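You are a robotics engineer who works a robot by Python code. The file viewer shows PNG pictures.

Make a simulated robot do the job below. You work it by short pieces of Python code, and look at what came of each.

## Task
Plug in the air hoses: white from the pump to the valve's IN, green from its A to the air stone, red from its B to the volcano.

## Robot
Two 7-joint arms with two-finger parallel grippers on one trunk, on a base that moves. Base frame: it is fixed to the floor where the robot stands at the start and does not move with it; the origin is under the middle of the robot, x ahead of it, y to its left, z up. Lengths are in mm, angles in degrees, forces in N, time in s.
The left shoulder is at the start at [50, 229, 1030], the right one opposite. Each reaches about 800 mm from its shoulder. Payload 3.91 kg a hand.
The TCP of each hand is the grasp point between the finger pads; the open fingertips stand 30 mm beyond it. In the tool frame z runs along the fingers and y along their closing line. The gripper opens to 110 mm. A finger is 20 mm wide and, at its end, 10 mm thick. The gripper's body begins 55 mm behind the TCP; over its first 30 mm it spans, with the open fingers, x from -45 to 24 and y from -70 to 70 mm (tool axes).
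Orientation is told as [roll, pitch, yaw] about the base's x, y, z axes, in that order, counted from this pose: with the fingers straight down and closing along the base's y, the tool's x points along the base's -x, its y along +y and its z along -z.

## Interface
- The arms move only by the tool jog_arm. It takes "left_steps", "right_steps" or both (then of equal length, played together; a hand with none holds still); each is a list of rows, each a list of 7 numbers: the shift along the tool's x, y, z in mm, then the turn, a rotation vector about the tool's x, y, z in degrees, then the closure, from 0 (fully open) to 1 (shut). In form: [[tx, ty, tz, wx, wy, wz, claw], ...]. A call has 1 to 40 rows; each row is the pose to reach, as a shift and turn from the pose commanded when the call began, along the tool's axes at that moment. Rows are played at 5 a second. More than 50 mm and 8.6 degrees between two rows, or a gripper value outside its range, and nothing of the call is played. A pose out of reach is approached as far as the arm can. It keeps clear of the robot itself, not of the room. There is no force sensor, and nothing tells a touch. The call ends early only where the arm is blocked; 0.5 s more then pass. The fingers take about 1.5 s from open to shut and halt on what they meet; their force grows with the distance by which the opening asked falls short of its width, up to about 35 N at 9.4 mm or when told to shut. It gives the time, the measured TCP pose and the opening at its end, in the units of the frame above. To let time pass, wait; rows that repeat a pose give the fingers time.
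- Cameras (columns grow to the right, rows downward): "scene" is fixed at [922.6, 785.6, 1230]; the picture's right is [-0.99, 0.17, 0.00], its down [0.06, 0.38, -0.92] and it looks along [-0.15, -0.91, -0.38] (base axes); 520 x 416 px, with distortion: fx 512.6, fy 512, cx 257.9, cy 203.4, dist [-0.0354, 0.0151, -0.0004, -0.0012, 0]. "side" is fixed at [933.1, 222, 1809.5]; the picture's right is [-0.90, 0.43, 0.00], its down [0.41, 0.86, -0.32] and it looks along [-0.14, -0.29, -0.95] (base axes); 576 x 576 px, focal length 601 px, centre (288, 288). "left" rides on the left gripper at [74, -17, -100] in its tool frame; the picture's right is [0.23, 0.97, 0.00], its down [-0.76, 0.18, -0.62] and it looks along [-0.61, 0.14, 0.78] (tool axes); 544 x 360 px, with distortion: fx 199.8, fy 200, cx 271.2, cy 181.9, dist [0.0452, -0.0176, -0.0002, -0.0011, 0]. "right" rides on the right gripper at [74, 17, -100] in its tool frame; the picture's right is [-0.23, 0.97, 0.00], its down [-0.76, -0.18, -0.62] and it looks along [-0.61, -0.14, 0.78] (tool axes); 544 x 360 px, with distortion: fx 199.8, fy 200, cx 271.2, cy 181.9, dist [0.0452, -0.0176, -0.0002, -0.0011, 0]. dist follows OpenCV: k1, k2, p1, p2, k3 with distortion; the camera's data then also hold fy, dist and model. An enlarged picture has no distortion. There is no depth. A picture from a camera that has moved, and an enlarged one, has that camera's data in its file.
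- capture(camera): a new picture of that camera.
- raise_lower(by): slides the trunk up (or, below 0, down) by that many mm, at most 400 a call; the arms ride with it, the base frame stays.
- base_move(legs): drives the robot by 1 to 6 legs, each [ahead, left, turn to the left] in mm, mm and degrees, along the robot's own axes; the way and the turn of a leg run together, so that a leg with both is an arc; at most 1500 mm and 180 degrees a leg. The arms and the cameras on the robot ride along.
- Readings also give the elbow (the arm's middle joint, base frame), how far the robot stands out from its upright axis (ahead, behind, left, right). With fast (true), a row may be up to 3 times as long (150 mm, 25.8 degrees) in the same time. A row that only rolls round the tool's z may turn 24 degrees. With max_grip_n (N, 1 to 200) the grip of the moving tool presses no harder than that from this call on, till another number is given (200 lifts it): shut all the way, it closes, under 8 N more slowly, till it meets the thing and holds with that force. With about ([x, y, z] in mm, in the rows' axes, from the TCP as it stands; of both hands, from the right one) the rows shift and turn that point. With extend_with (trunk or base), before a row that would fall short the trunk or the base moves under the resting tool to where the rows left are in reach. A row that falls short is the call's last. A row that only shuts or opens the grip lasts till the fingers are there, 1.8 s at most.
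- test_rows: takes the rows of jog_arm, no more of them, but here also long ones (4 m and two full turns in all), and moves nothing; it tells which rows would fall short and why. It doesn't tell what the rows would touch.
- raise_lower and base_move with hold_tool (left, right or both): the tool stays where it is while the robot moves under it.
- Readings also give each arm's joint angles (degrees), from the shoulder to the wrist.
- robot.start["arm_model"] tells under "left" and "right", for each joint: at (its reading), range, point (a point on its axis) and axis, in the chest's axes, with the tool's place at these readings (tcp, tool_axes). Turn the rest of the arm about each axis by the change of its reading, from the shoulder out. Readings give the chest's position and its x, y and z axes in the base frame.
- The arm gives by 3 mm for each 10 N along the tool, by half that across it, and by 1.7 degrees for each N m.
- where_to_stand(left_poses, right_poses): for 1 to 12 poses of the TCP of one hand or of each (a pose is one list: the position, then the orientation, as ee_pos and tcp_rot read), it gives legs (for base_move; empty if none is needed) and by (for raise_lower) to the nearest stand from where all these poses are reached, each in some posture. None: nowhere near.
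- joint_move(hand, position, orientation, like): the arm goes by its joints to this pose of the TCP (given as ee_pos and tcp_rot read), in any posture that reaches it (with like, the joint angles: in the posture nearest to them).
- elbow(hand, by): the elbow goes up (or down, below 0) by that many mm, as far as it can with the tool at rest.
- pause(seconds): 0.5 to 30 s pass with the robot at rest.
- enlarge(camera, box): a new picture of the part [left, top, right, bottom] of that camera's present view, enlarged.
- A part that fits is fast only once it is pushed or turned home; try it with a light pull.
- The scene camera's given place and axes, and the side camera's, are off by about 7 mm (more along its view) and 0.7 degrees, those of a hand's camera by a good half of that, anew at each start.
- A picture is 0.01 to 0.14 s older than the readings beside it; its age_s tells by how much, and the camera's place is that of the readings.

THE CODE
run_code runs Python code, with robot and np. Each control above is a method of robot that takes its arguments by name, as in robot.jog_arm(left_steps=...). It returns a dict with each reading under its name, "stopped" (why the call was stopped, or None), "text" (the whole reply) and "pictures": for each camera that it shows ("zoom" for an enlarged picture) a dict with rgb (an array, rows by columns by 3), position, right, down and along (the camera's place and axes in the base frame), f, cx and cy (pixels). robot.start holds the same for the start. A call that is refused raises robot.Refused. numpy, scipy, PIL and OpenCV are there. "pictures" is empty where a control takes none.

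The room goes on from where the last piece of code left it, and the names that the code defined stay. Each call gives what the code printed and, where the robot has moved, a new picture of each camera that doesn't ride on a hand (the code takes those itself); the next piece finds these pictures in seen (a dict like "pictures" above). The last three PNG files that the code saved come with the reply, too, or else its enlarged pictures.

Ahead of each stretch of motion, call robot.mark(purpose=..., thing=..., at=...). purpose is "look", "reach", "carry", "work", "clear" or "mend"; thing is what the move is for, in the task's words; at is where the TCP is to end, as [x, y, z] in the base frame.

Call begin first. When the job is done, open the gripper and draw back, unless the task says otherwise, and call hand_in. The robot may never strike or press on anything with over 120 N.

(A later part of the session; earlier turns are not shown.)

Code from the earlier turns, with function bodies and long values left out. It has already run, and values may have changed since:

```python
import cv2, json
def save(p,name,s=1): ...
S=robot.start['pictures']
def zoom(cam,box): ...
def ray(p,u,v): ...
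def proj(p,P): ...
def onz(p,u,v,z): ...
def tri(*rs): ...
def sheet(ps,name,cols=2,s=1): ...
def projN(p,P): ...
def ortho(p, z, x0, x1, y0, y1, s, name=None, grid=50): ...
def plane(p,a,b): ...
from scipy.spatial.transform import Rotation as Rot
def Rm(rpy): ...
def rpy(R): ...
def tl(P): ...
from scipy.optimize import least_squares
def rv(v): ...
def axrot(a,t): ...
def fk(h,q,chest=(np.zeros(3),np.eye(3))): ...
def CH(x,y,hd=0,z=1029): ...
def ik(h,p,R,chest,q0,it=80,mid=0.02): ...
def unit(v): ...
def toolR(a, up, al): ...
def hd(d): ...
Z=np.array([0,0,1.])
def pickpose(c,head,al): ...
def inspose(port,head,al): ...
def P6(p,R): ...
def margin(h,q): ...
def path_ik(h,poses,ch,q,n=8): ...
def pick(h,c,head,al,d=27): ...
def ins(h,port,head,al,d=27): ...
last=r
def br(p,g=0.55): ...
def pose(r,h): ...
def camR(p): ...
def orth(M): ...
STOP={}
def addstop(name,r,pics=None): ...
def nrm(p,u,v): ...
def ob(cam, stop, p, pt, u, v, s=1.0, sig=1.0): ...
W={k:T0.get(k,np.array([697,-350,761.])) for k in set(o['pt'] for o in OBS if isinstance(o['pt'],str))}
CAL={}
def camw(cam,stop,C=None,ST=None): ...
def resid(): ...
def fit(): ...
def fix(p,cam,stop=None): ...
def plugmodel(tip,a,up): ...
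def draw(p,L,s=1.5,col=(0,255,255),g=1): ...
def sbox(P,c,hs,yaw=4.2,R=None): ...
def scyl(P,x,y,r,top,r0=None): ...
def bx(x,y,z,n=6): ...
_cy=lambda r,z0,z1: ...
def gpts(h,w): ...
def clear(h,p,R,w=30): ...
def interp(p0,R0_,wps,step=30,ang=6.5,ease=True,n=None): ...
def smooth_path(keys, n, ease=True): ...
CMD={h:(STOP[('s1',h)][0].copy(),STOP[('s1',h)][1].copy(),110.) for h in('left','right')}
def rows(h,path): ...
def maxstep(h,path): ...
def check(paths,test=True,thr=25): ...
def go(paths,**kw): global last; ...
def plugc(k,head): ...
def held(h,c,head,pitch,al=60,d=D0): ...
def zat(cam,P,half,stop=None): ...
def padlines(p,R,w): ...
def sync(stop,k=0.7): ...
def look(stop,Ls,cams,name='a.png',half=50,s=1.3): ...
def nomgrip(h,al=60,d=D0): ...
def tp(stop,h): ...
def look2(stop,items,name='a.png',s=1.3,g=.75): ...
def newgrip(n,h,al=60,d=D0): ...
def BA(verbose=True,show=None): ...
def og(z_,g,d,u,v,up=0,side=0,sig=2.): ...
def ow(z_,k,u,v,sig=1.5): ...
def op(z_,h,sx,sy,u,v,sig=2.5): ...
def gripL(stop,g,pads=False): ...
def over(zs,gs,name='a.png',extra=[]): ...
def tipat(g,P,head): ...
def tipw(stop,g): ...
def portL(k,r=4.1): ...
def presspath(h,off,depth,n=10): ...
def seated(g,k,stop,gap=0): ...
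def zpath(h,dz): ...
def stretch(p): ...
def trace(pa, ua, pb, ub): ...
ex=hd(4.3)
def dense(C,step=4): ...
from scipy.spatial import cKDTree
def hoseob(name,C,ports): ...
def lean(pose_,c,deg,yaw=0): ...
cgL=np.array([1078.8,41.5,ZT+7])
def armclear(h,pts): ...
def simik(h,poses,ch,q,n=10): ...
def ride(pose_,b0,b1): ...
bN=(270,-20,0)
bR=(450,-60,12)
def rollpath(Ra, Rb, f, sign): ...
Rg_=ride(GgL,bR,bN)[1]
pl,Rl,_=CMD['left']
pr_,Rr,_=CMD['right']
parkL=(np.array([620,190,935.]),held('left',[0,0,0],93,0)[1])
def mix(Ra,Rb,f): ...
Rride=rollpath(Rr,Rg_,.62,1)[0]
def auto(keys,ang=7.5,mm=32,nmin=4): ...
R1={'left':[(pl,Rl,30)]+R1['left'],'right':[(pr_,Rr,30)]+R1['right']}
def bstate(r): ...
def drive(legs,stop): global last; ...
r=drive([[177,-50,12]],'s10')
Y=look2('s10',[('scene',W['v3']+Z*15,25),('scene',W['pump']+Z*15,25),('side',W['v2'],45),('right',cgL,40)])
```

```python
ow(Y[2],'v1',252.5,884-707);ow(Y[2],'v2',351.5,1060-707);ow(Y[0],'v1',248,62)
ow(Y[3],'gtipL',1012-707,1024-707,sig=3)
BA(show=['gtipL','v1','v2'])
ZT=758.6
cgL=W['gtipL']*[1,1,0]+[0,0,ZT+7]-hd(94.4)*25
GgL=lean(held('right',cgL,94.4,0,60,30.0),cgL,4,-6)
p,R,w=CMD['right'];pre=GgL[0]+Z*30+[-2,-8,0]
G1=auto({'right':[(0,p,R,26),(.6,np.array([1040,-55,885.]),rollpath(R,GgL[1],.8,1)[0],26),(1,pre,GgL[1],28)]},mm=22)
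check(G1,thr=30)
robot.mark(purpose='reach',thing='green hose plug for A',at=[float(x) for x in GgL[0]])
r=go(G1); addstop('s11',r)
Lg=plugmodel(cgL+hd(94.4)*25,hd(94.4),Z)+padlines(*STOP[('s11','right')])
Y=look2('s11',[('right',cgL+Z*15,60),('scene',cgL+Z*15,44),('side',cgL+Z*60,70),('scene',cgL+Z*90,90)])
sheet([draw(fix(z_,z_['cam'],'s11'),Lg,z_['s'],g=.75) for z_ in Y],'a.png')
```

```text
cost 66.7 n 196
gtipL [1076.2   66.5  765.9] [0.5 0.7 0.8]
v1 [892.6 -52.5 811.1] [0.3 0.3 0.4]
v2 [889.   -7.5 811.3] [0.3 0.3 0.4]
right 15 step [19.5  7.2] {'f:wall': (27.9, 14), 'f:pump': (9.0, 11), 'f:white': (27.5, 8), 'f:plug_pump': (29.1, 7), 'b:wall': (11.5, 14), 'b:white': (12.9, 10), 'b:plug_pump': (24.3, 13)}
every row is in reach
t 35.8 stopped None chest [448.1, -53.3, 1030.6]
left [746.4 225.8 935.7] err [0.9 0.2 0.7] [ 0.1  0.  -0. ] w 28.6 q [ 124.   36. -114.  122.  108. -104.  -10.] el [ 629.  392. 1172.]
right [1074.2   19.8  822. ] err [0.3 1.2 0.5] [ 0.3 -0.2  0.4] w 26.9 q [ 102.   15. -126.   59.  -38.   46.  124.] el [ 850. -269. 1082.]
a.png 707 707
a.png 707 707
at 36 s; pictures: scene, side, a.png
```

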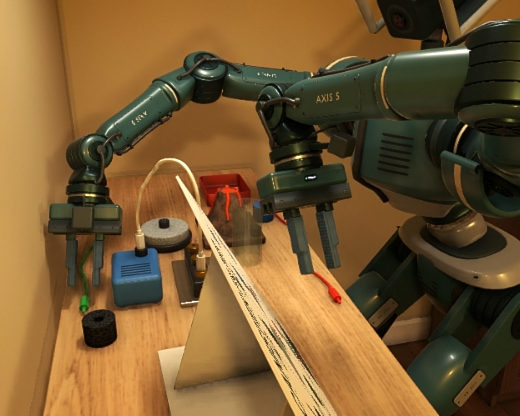

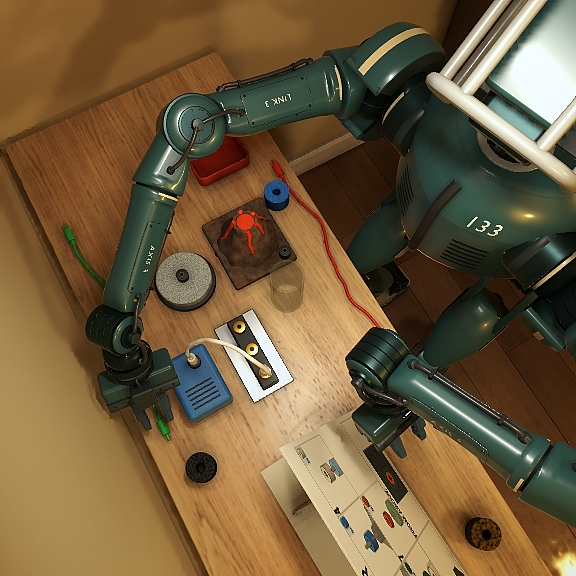

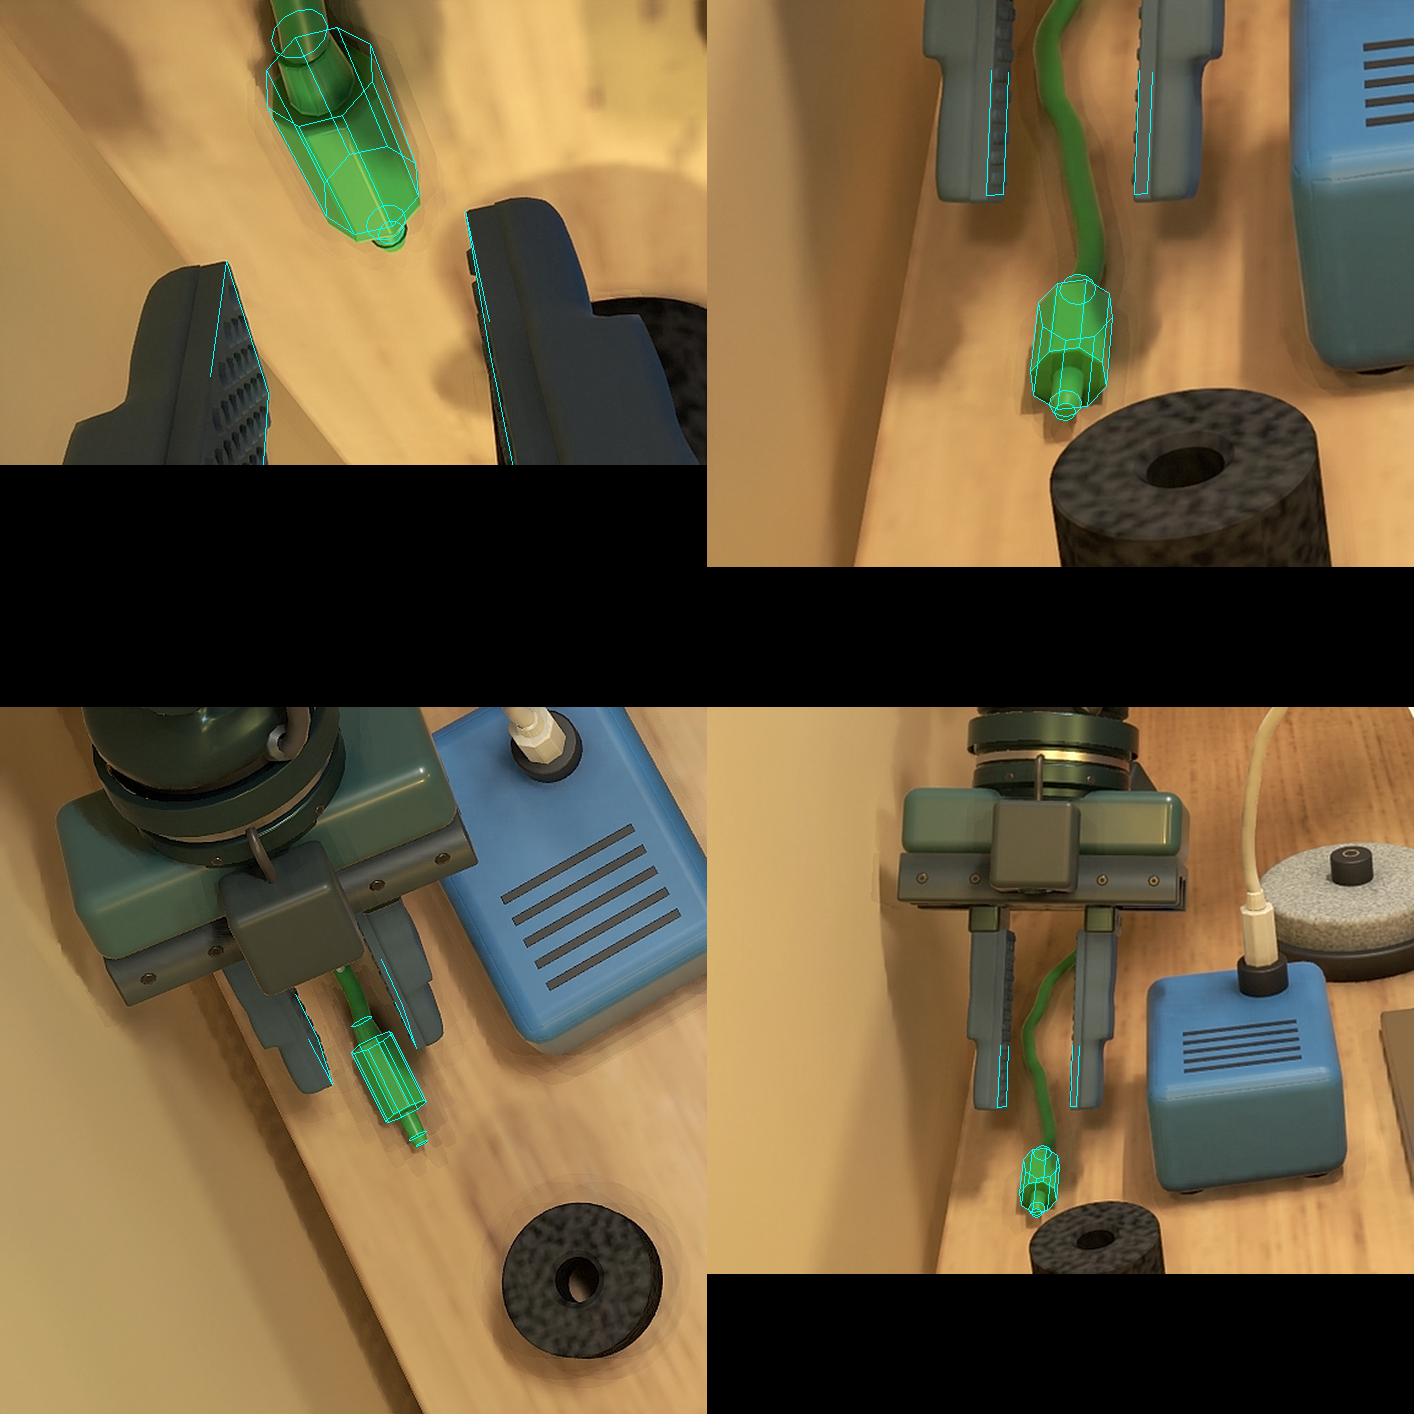

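```python
g=(GgL[0]+Z*0.4,GgL[1])
B={'right':smooth_path([(0,*CMD['right']),(1,*g,28)],5)+[(*g,28),(*g,0)]}
r=go(B); addstop('s12',r)
newgrip('gL','right',60,30.2)
Y=look2('s12',[('right',cgL,45),('scene',cgL+Z*10,30)])
over(Y,['gL'])
```

```text
t 37.9 stopped None chest [448.0, -53.3, 1030.6]
left [746.3 225.9 935.7] err [0.8 0.3 0.7] [ 0.1  0.  -0. ] w 28.6 q [ 124.   36. -114.  122.  108. -104.  -10.] el [ 629.  392. 1172.]
right [1075.4   27.7  792.2] err [-0.5  1.1  0.3] [-0.1  0.   0.2] w 13.0 q [  98.   13. -125.   55.  -38.   46.  122.] el [ 851. -257. 1059.]
a.png 707 567
a.png 707 567
at 38 s; pictures: scene, side, a.png
```

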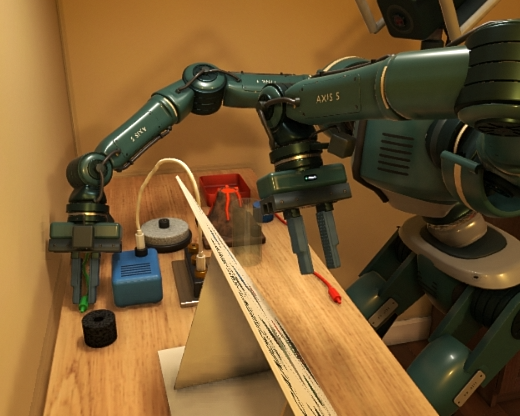

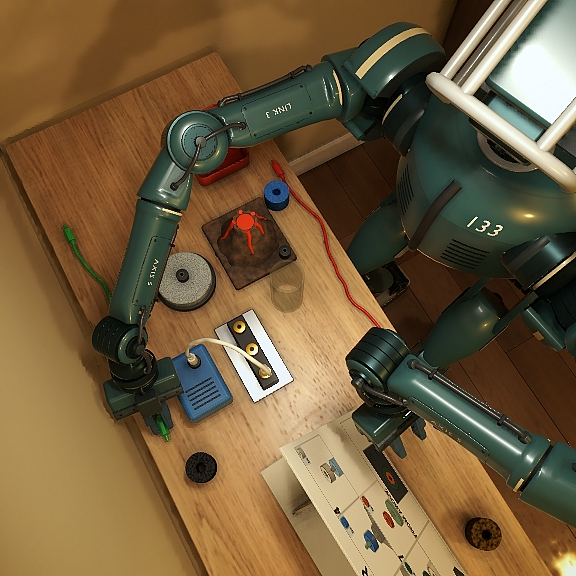

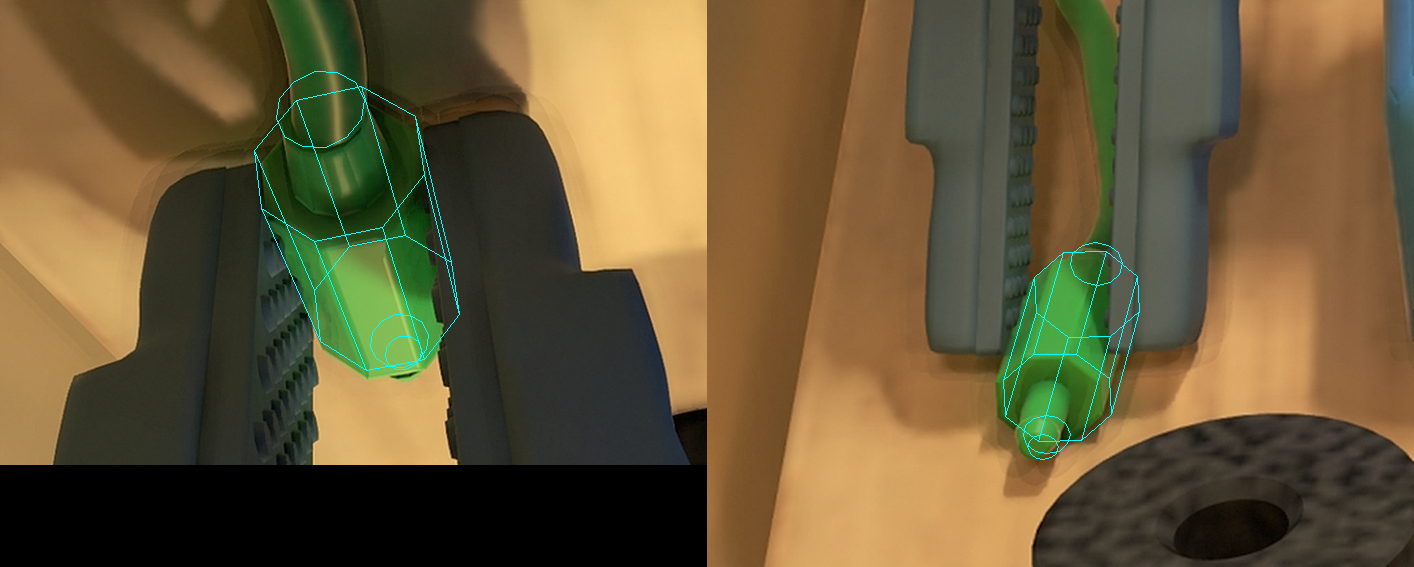

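```python
HA=90
RAe=tipat('gL',W['v2'],HA)[1];Rg0=CMD['right'][1]
def atc(c,R,d=30.2): return np.array(c,float)-R[:,2]*d,R
rp=lambda fs,fr: rollpath(Rg0,RAe,(fs,fr),-1)[0]
G2=auto({'right':[(0,*CMD['right']),(.13,*atc([1077,28,815],Rg0),0),(.3,*atc([1068,-45,880],rp(.1,.04)),0),(.55,*atc([1015,-100,915],rp(.4,.33)),0),(.8,*atc([950,-90,912],rp(.8,.75)),0),(1,*atc([900,-50,885],RAe),0)]},ang=8)
check(G2,thr=30)
```

```text
right 40 step [19.3 10.8] {'f:table': (5.0, 0), 'f:pump': (18.8, 0), 'b:wall': (8.9, 0), 'b:pump': (13.5, 0), 'b:white': (26.8, 2), 'b:plug_pump': (25.6, 0)}
every row is in reach
at 38 s; pictures: scene, side
```

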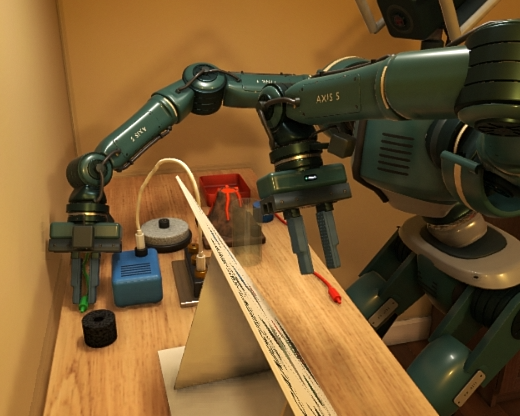

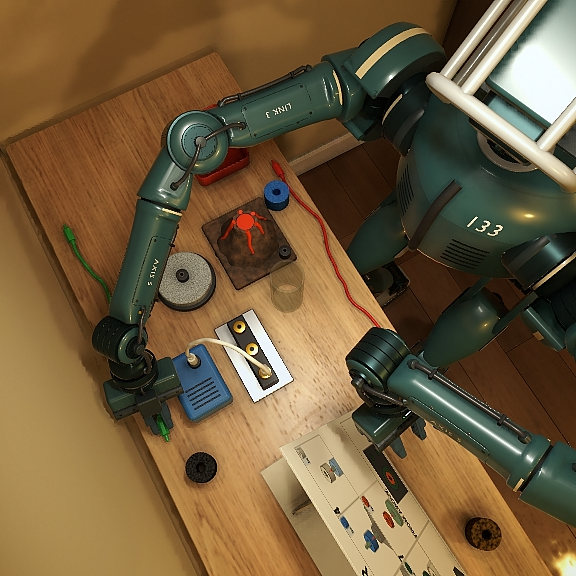

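```python
def auto(keys,ang=7.8,mm=26,ramp=3):
    D={h:[k[0][1:]]+smooth_path(k,400,ease=False) for h,k in keys.items()}
    c=np.zeros(400)
    for s in D.values():
        P=np.array([a[0] for a in s]);Q=Rot.from_matrix([a[1] for a in s])
        c=np.maximum(c,np.maximum(np.linalg.norm(np.diff(P,axis=0),axis=1)/mm,np.degrees((Q[:-1].inv()*Q[1:]).magnitude())/ang))
    C=np.r_[0,np.cumsum(c+1e-6)]
    for n in range(2,80):
        v=np.minimum(1,np.minimum(np.arange(1,n+1),np.arange(n,0,-1))/(ramp+.5))
        if v.sum()>=C[-1]: break
    idx=np.round(np.interp(np.cumsum(v)/v.sum()*C[-1],C,np.arange(401))).astype(int)
    return {h:[s[i] for i in idx] for h,s in D.items()}
G2=auto({'right':[(0,*CMD['right']),(.13,*atc([1077,28,815],Rg0),0),(.3,*atc([1068,-45,880],rp(.1,.04)),0),(.55,*atc([1015,-100,915],rp(.4,.33)),0),(.8,*atc([950,-90,912],rp(.8,.75)),0),(1,*atc([900,-50,885],RAe),0)]})
check(G2,thr=30,test=False)
robot.mark(purpose='carry',thing='green hose plug to A',at=[float(x) for x in tipat('gL',W['v2']+Z*6,HA)[0]])
r=go(G2); addstop('s13',r)
c=gripL('s13','gL')[0]
Y=look2('s13',[('right',c,45),('scene',c,28),('side',c,28),('left',c,40)])
```

```text
right 31 step [27.   8.4] {'f:table': (8.8, 0), 'f:pump': (19.3, 0), 'b:wall': (9.0, 0), 'b:pump': (17.3, 0), 'b:white': (27.1, 1), 'b:plug_pump': (25.7, 0)}
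t 44.4 stopped None chest [446.7, -52.5, 1031.7]
left [746.3 225.8 935.7] err [0.8 0.2 0.7] [ 0.1  0.  -0. ] w 28.6 q [ 124.   36. -114.  122.  108. -104.  -10.] el [ 630.  391. 1171.]
right [899.  -76.  900.4] err [-1.   0.2  0.3] [ 0.2  0.1 -0. ] w 13.0 q [ 86.  64. -92. 116. -53.  36. -50.] el [ 749. -499. 1022.]
a.png 707 707
at 45 s; pictures: scene, side, a.png
```

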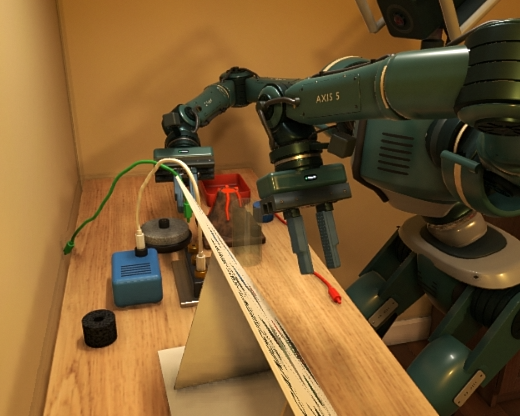

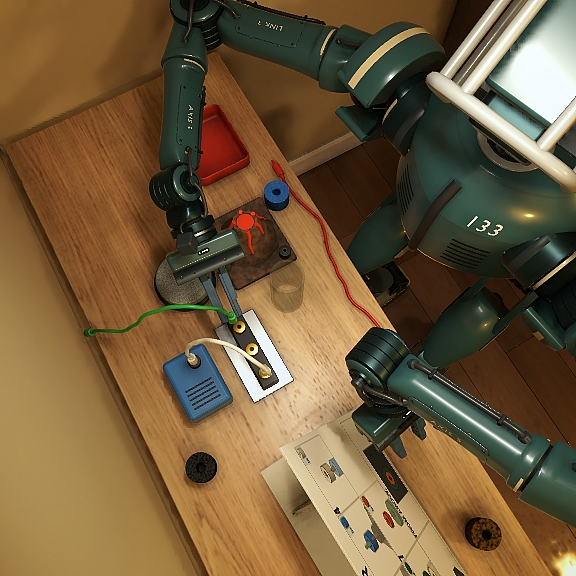

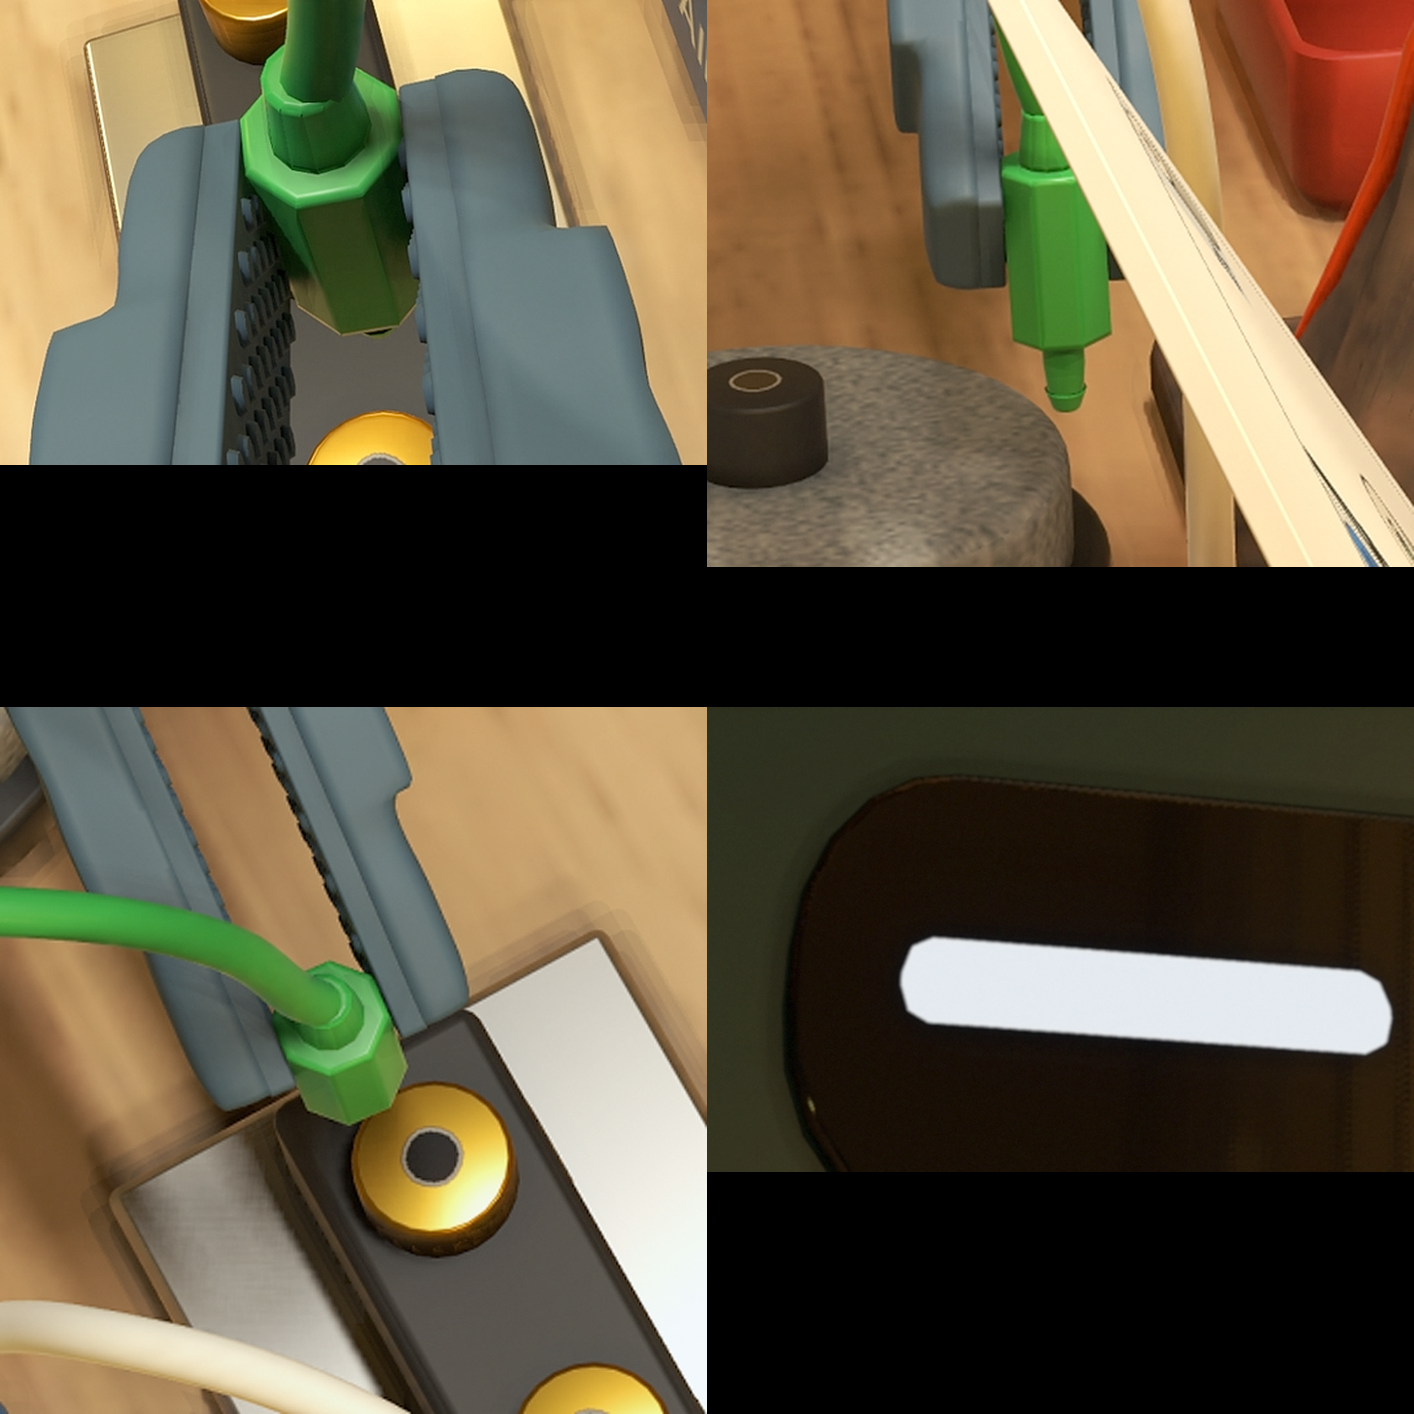

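```python
def zz(cam,box,stop):
    z_=zoom(cam,box);z_.update(cam=cam,stop=stop,s=1.3*544/z_['rgb'].shape[1]);return z_
H=[zz('scene',[50,140,210,268],'s13'),zz('side',[70,230,250,410],'s13'),zz('scene',[45,225,101,270],'s13'),zz('side',[70,305,126,361],'s13')]
sheet([draw(z_,[],z_['s'],g=.75) for z_ in H],'a.png')
og(Y[0],'gL',38,331,201,up=7,sig=3);og(Y[0],'gL',12,365,331,up=7);og(Y[0],'gL',46,305,76,sig=4)
og(Y[1],'gL',0,1067.5-707,405,sig=3);og(Y[1],'gL',12,1059-707,349,up=-7,sig=4);og(Y[1],'gL',38,1050-707,184,up=-7,sig=4)
og(Y[2],'gL',38,334,1019-707,sig=3);og(Y[2],'gL',12,369,1115-707,up=-7,sig=3);ow(Y[2],'v1',432.5,1157-707);ow(Y[1],'stone',755.5-707,381)
BA(show=['gL','v2','stone'])
```

```text
a.png 707 707
cost 85.1 n 216
grip gL [ 1.4  0.8  0.2  4.6 -0.9  1.2] sd [0.5 0.4 0.2 1.5 0.4 0.6]
stone [ 945.7 -183.6  807.2] [0.3 0.4 0.5]
v2 [888.8  -7.5 811.4] [0.3 0.3 0.4]
at 47 s; pictures: a.png
```

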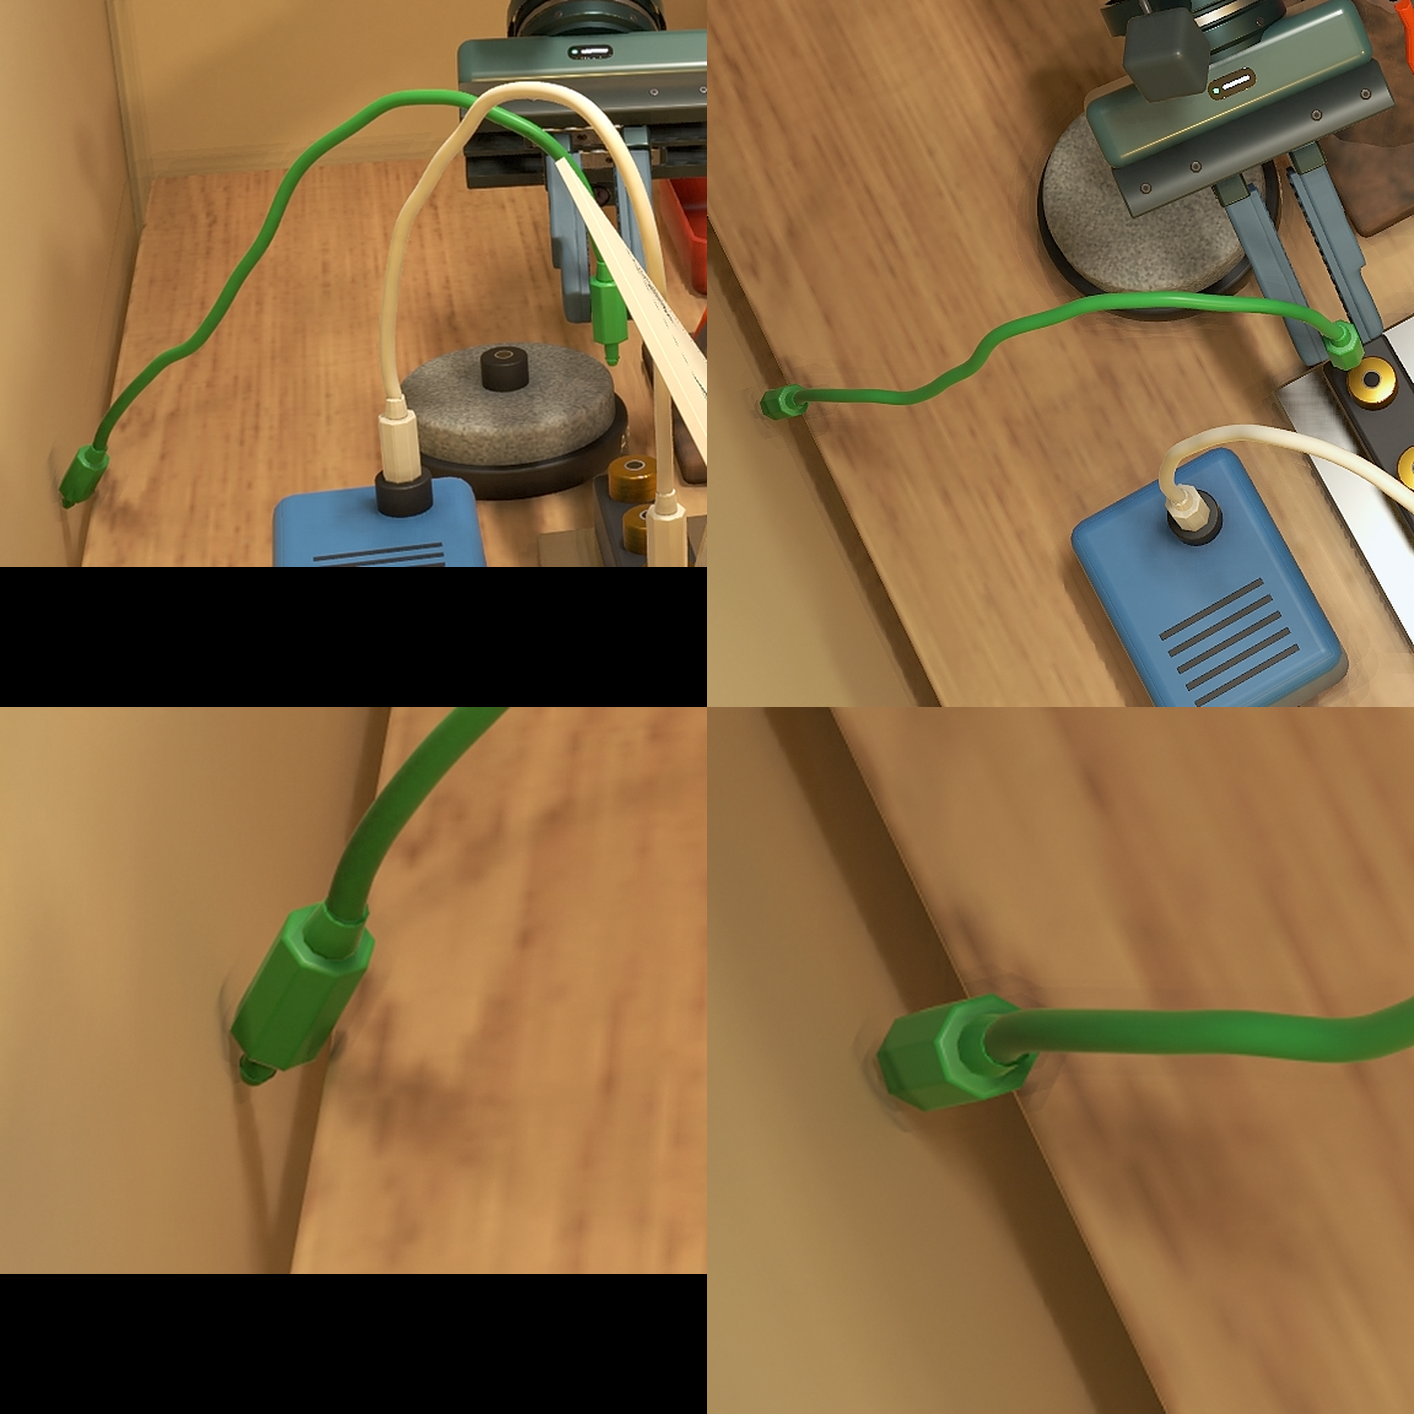

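```python
def t2(za_,a,zb_,b): return tri(ray(fix(za_,za_['cam'],za_['stop']),a[0]/za_['s'],a[1]/za_['s']),ray(fix(zb_,zb_['cam'],zb_['stop']),b[0]/zb_['s'],b[1]/zb_['s']))
rear=t2(H[2],(330,938-707),H[3],(985-707,1046-707));front=t2(H[2],(274,1040-707),H[3],(922-707,1060-707));print(rear,front,rear[0]@ex,front[0]@ex)
GH=trace(H[0],[(100,445),(125,395),(160,362),(195,345),(230,290),(270,225),(300,165),(360,118),(420,96),(480,105),(540,140),(585,200),(603,260)],H[1],[(797-707,400),(850-707,395),(910-707,398),(965-707,372),(1000-707,332),(1080-707,308),(1160-707,298),(1240-707,303),(1300-707,312),(1340-707,337)])
print(GH,np.linalg.norm(np.diff(GH,axis=0),axis=1).sum())
H2=[zz('scene',[45,225,101,270],'s13'),zz('side',[70,305,126,361],'s13')]
sheet([draw(z_,[],z_['s'],g=.75) for z_ in H2],'a.png')
```

```text
(array([1128.6, -161.8,  779.1]), [0.3, 0.3]) (array([1141.5, -171.9,  756.9]), [0.3, 0.3]) 1113.254515557682 1125.439249322994
[[1124.2 -158.3  786.6]
 [1108.1 -144.6  816.3]
 [1088.5 -127.8  838.2]
 [1071.5 -115.9  850.2]
 [1053.2 -104.1  879. ]
 [1033.8  -98.9  908.5]
 [1019.3  -95.8  934.7]
 [ 993.4  -86.5  956.3]
 [ 968.9  -75.5  967.7]
 [ 945.7  -66.1  965.9]
 [ 923.5  -57.3  953.3]
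 [ 907.2  -51.8  929.5]
 [ 901.4  -50.6  904.2]] 367.93043628496343
a.png 707 707
at 49 s; pictures: a.png
```

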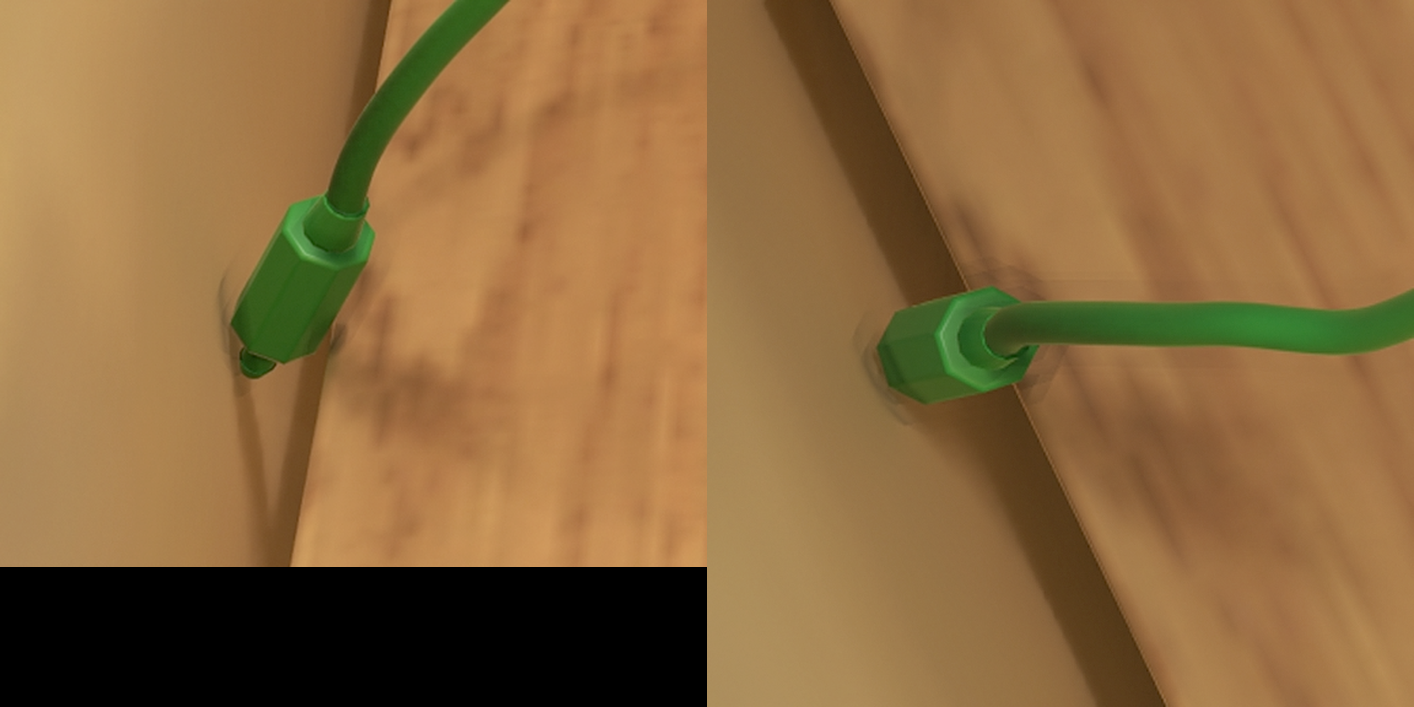

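```python
fs=fix(S['side'],'side')
def restcurve(y0,y1,x0,x1,col):
    ys=np.linspace(y0,y1,60);out=[]
    for y in ys:
        xs=np.arange(x0,x1,.5);uv=projN(fs,np.stack([xs,np.full_like(xs,y),np.full_like(xs,ZT+4)],1)).astype(np.float32)
        c=cv2.remap(fs['rgb'],uv[None,:,0],uv[None,:,1],cv2.INTER_LINEAR)[0].astype(float)
        sc=c[:,1]-c[:,0] if col=='g' else (c[:,0]-3*c[:,1] if col=='r' else (c[:,2]+c[:,1])/(c[:,0]+1))
        m=np.clip(sc-(sc.max()+np.median(sc))/2,0,None);i=np.argmax(sc);m[np.abs(xs-xs[i])>6]=0;out.append([xs@m/m.sum(),y])
    return np.array(out)
RG=restcurve(21,-341,1065,1125,'g');print(RG[::4].T)
from scipy.interpolate import UnivariateSpline
def mkrod(RC,h0,h1,N=22):
    y=-RC[:,1];o=np.argsort(y);sp=UnivariateSpline(y[o],RC[o,0],s=len(y)*.35**2);yy=np.linspace(y[0],y[-1],600);C=np.stack([sp(yy),-yy],1)
    s=np.r_[0,np.cumsum(np.linalg.norm(np.diff(C,axis=0),axis=1))];t=np.linspace(0,s[-1],N+1);Pn=np.stack([np.interp(t,s,C[:,i]) for i in(0,1)],1)
    an=np.unwrap(np.r_[np.radians(h0),np.arctan2(*np.diff(Pn,axis=0).T[::-1]),np.radians(h1)])
    return dict(l=np.r_[[s[-1]/N]*N,46.],k=np.diff(an),N=N+1)
ROD=mkrod(RG,-85.6,-86.5);print(ROD['l'][0]*22,np.degrees(ROD['k']))
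# frame: x along hose (away from the held plug), z = plug's original up
def rodfk(rod,p0,F0,d):
    Rr=Rot.from_rotvec(np.outer(rod['k'],Z)).as_matrix()@Rot.from_rotvec(d).as_matrix();F=[];P=[p0];R=F0
    for i in range(rod['N']): R=R@Rr[i];F.append(R);P.append(P[-1]+R[:,0]*rod['l'][i])
    return np.array(P),np.array(F)
def rodres(rod,p0,F0,d,par,Ft=np.zeros(3),Mt=np.zeros(3)):
    P,F=rodfk(rod,p0,F0,d);w,wp,kt=par;m=np.r_[rod['l'][:-1]*w,wp];c=(P[:-1]+P[1:])/2
    M=np.cumsum(m[::-1])[::-1];Sm=np.cumsum((c*m[:,None])[::-1],0)[::-1]
    tau=np.cross(Sm-P[:-1]*M[:,None],-Z)+np.cross(P[-1]-P[:-1],Ft)+Mt
    return np.einsum('nji,nj->ni',F,tau)*rod['l'][0]*[1/kt,1,1]-d,P,F
def plugroot(p,R,g):
    t,Rg=CAL['G'][g];Rw=R@Rg;a,u=Rw[:,0],Rw[:,1];return p+R@t-a*46,np.column_stack([-a,np.cross(u,-a),u])
p0,F0=plugroot(*tp('s13','right')[:2],'gL');ax_=unit(front[0]-rear[0]);tipG=front[0]+ax_*12;print(tipG,ax_.round(2).tolist())
TG=cKDTree(dense(np.vstack([tipG,rear[0],GH,p0]),1))
def fitres(x):
    d=x[:69].reshape(-1,3);par=(x[69]*1e-7,x[70]*1e-5,x[71]);r_,P,F=rodres(ROD,p0,F0,d,par,x[72:75]*1e-5)
    return np.r_[r_.ravel()*2000,TG.query(P)[0]/2,(P[-1]-tipG)/2,(x[71]-1)/.5]
d0=np.zeros((23,3));bend=F0.T@np.cross(Z,hd(-25));d0[:10]=bend*np.radians(14)
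sol=least_squares(fitres,np.r_[d0.ravel(),3,3,1,0,0,0],max_nfev=60);print(sol.cost,sol.x[69:].round(2).tolist())
P,F=rodfk(ROD,p0,F0,sol.x[:69].reshape(-1,3));print(TG.query(P)[0])
```

```text
[[1080.  1080.7 1086.1 1091.3 1098.9 1102.7 1100.3 1099.  1090.4 1085.5 1083.2 1084.4 1095.1 1101.9 1107.3]
 [  21.    -3.5  -28.1  -52.6  -77.2 -101.7 -126.3 -150.8 -175.3 -199.9 -224.4 -249.  -273.5 -298.1 -322.6]]
370.6474464873145 [ -4.2   8.2   4.2   1.2   0.7   0.7  -3.9 -11.8  -4.   -0.1  -6.4  -9.1   4.   11.3   1.2   5.3  14.3   7.9  -7.1  -3.5  -2.2  -9.3   1.6]
[1147.2 -176.3  747.2] [0.47, -0.37, -0.8]
29.901976239128384 [5.4, -0.32, 1.09, -3.16, 1.48, 4.75]
[0.3 1.1 2.9 4.5 3.7 2.8 0.9 4.1 4.6 5.4 4.4 5.9 4.  1.3 2.3 1.5 1.4 3.2 2.7 2.5 1.7 1.4 1.2 2.1]
at 49 s; pictures: none, as the robot has not moved
```

```python
def relax(rod,p0,F0,d,par,it=1500,eta=.06,contact=False,anchor=None,mu=.7):
    d=d.copy();Ft=np.zeros(3)
    for i in range(it):
        r_,P,F=rodres(rod,p0,F0,d,par,Ft);d+=eta*r_
        if abs(r_).max()<2e-5: break
    return d,P,F
dfit=sol.x[:69].reshape(-1,3)
for wp in(5e-5,10e-5,20e-5):
    par=(5.4e-7,wp,1.09);d,P,F=relax(ROD,p0,F0,dfit,par,4000)
    o=P[-1]-p0;print(wp,o,np.degrees(np.arctan2(o[1],o[0])).round(),F[-1][:,0].round(2).tolist(),'top',(P[:,2].max()-p0[2]).round())
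par=(5.4e-7,10e-5,1.09)
for yaw in(0,-30,-60):
  for tilt in(0,15,30):
    Q=axrot(np.cross(Z,hd(-65)),np.radians(tilt))@axrot(Z,np.radians(yaw))
    d,P,F=relax(ROD,p0,Q@F0,dfit,par,3000);o=P[-1]-p0;print(yaw,tilt,o,np.degrees(np.arctan2(o[1],o[0])).round(),F[-1][:,0].round(2).tolist())
print(p0)
```

```text
5e-05 [-112.7  109.7 -293.5] 136.0 [-0.07, 0.1, -0.99] top 26.0
0.0001 [-107.6   76.8 -311.4] 144.0 [-0.05, 0.07, -1.0] top 22.0
0.0002 [ -93.4   51.2 -331.1] 151.0 [-0.04, 0.05, -1.0] top 19.0
0 0 [ -86.8   99.8 -310.5] 131.0 [-0.02, 0.08, -1.0]
0 15 [  42.7 -122.5 -317.1] -71.0 [0.05, -0.0, -1.0]
0 30 [  47.2 -114.2 -332.7] -68.0 [0.04, 0.01, -1.0]
-30 0 [ -25.3  129.9 -310.5] 101.0 [0.02, 0.08, -1.0]
-30 15 [  53.7 -118.5 -314.8] -66.0 [0.02, 0.01, -1.0]
-30 30 [  52.1 -112.6 -331.1] -65.0 [0.02, 0.02, -1.0]
-60 0 [  43.1  125.1 -310.5] 71.0 [0.06, 0.06, -1.0]
-60 15 [  64.5 -113.  -314.6] -60.0 [-0.01, 0.01, -1.0]
-60 30 [  56.8 -110.2 -331. ] -63.0 [-0.01, 0.01, -1.0]
[900.  -50.6 904.3]
at 49 s; pictures: none, as the robot has not moved
```

```python
def rootpose(root,head,tdir,tilt,g='gL'):
    R=axrot(np.cross(Z,hd(tdir)),np.radians(tilt))@tipat(g,[0,0,0],head)[1]
    return np.array(root,float)-plugroot(np.zeros(3),R,g)[0],R
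dcur=dfit
for root,head,tdir,tilt in(([1000,-110,1090],60,-45,20),([1000,-110,1090],50,-45,25),([995,-175,1100],45,-60,22)):
    ps=rootpose(root,head,tdir,tilt);d,P,F=relax(ROD,*plugroot(*ps,'gL'),dfit,par,3000)
    f,b=gpts('right',14);dist=cKDTree(ps[0]+b@ps[1].T).query(P[2:])[0].min()
    print(P[-1],'gap to body',round(dist),ps[0])
top=rootpose([995,-120,1100],52,-48,22)
p,R,w=CMD['right']
G3=auto({'right':[(0,p,R,0),(.45,*rootpose([945,-90,1005],70,-40,12),0),(1,*top,0)]},mm=22)
check(G3,thr=40)
```

```text
[1087.7 -204.1  770.8] gap to body 47 [ 985.2 -131.1 1083.1]
[1089.3 -199.8  765.5] gap to body 59 [ 981.4 -128.3 1084.6]
[1055.4 -287.7  778.6] gap to body 47 [ 975.1 -191.3 1092.9]
right 13 step [21.3  4.4] {}
every row is in reach
at 52 s; pictures: scene, side
```

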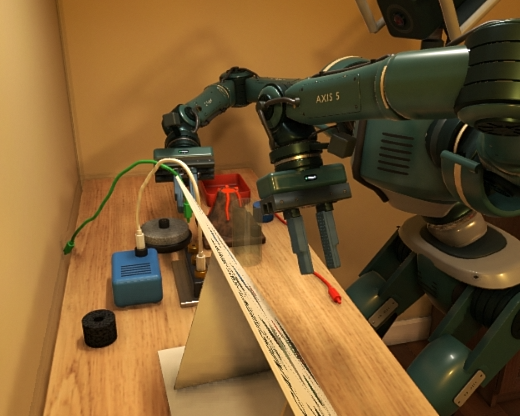

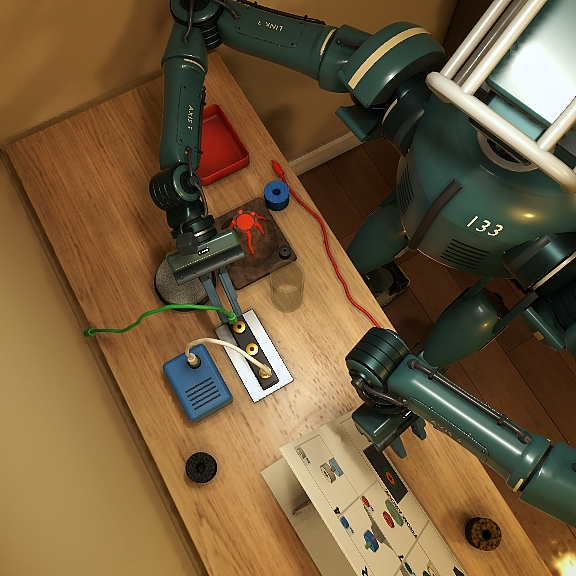

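```python
G3=auto({'right':[(0,p,R,0),(.38,*rootpose([945,-88,1005],70,-40,12),0),(.75,*rootpose([988,-125,1095],52,-48,22),0),(1,*rootpose([985,-178,1110],45,-60,22),0)]},mm=20,ramp=4)
check(G3,thr=40,test=False)
robot.mark(purpose='mend',thing='green hose: loose end out of the gap behind the table',at=[float(x) for x in G3['right'][-1][0]])
r=go(G3); addstop('s14',r)
```

```text
right 17 step [20.2  4.1] {}
t 55.5 stopped None chest [446.7, -52.4, 1031.4]
left [746.4 225.9 935.7] err [0.9 0.3 0.7] [ 0.1  0.  -0. ] w 28.6 q [ 124.   36. -114.  122.  108. -104.  -10.] el [ 630.  392. 1174.]
right [ 966.  -192.6 1102.7] err [ 0.9  1.7 -0.2] [-0.   0.   0.3] w 13.0 q [115.  79. -90. 116. -70.  41.  17.] el [ 674. -543. 1064.]
at 56 s; pictures: scene, side
```

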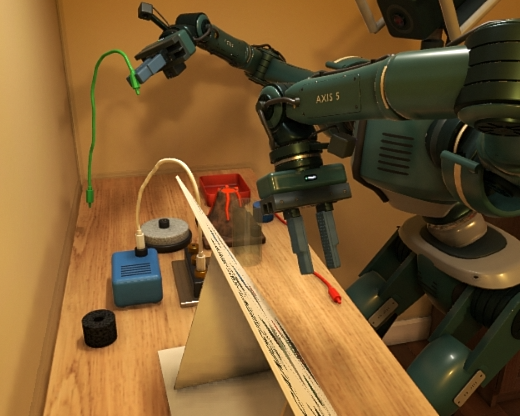

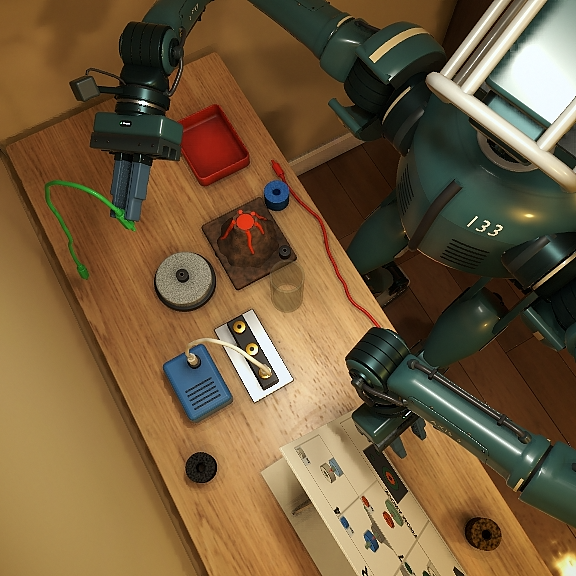

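```python
import time
def greenend(pic,box):
    a=pic['rgb'].astype(int);m=(a[...,1]-a[...,0]>25)&(a[...,1]-a[...,2]>25);ys,xs=np.nonzero(m);k=(xs>=box[0])&(xs<box[2])&(ys>=box[1])&(ys<box[3]);xs,ys=xs[k],ys[k];j=ys>ys.max()-10;return xs[j].mean(),ys[j].mean()
for i in range(8):
    a=robot.capture(camera='scene')['pictures']['scene'];b=robot.capture(camera='side')['pictures']['side']
    ua,ub=greenend(a,(0,110,200,300)),greenend(b,(0,235,200,400));print(np.round(ua,1),np.round(ub,1),tri(ray(fix(a,'scene'),*ua),ray(fix(b,'side'),*ub)))
    time.sleep(.15)
H=[zz('scene',[30,35,250,211],'s14'),zz('side',[20,160,160,300],'s14')]
sheet([draw(z_,[],z_['s'],g=.75) for z_ in H],'a.png')
```

```text
[ 98.7 189.8] [ 82.7 248.2] (array([1081.9, -285.6,  843.3]), [0.0, 0.0])
[ 99.  189.2] [ 83.2 247.2] (array([1080.7, -286.5,  844.2]), [0.4, 0.4])
[100.  189.2] [ 83.5 246.2] (array([1079.4, -288.4,  843.6]), [0.0, 0.0])
[100.2 189.1] [ 83.9 245.2] (array([1078.7, -290.1,  843. ]), [0.4, 0.4])
[101. 189.] [ 84.2 245. ] (array([1077.5, -290.3,  843.1]), [0.0, 0.0])
[101.1 189.1] [ 84.2 244.2] (array([1077.3, -292.1,  842.3]), [0.2, 0.2])
[101.7 188.7] [ 84.6 243.9] (array([1076.2, -291.7,  843.4]), [0.1, 0.1])
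[102.  188.9] [ 84.7 243.2] (array([1075.9, -293.7,  842. ]), [0.0, 0.0])
a.png 707 707
at 60 s; pictures: a.png
```

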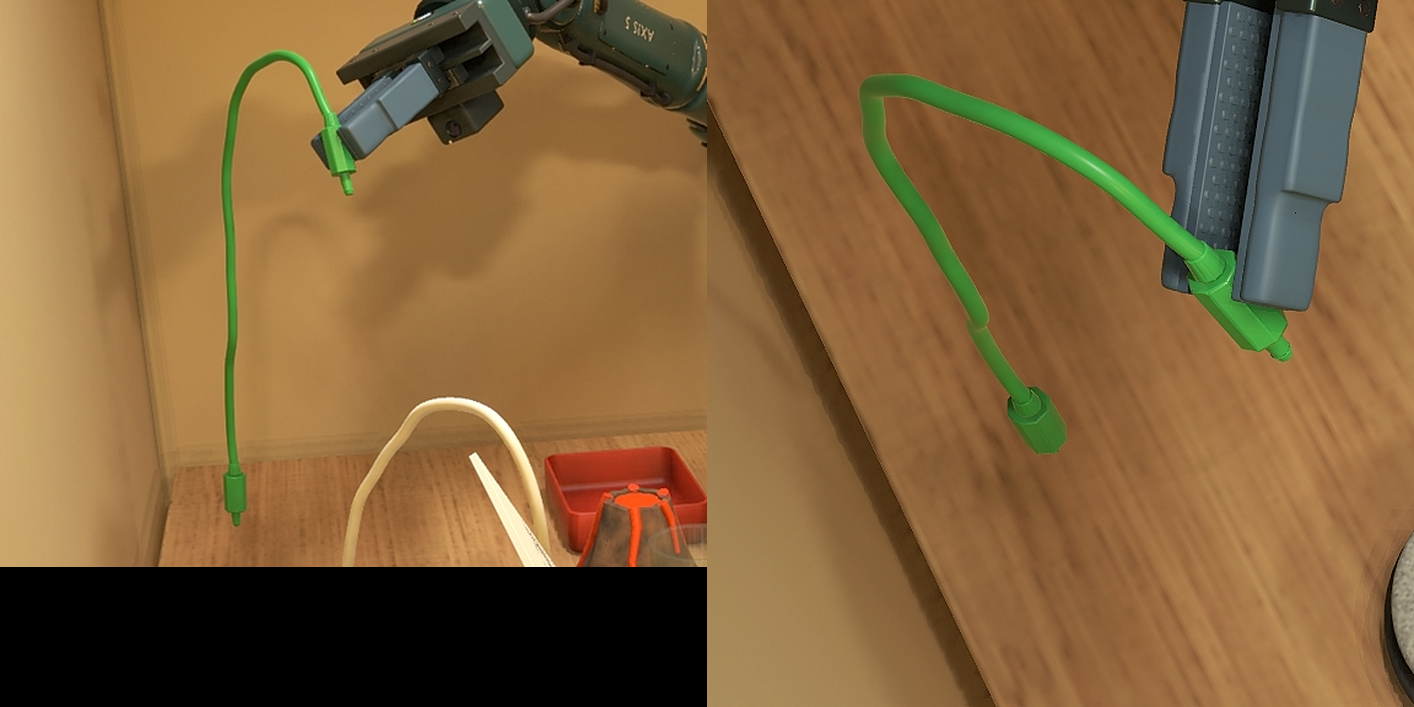

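```python
a=robot.capture(camera='scene')['pictures']['scene'];b=robot.capture(camera='side')['pictures']['side']
ua,ub=greenend(a,(0,110,200,300)),greenend(b,(0,235,200,400));hang=tri(ray(fix(a,'scene'),*ua),ray(fix(b,'side'),*ub))[0];print(hang)
c=gripL('s14','gL')[0]
Y=look2('s14',[('right',c,45),('scene',c,25)]);over(Y,['gL'])
sync('s14',.5)
p,R,w=CMD['right'];root0=plugroot(p,R,'gL')[0]
dx=np.array([1028,-305,0])-hang*[1,1,0];print(dx)
hovA=tipat('gL',W['v2']+Z*6,HA)
G4=auto({'right':[(0,p,R,0),(.25,*rootpose(root0+dx+Z*-55,47,-62,21),0),(.5,*rootpose([918,-125,965],64,-65,15),0),(.75,*rootpose([897,-45,905],84,-65,5),0),(.9,*tipat('gL',W['v2']+[1,-5,24],HA),0),(1,*hovA,0)]},mm=12,ang=3,ramp=3)
check(G4,thr=30)
```

```text
[1072.5 -294.6  841.9]
a.png 707 567
a.png 707 567
sync left [0.5 0.  0.1]
sync right [-0.4  0.4 -0.3]
[-44.5 -10.4   0. ]
right 31 step [12.9  3. ] {'f:valve': (23.8, 30), 'b:tube': (17.2, 30)}
every row is in reach
at 64 s; pictures: scene, side, a.png
```

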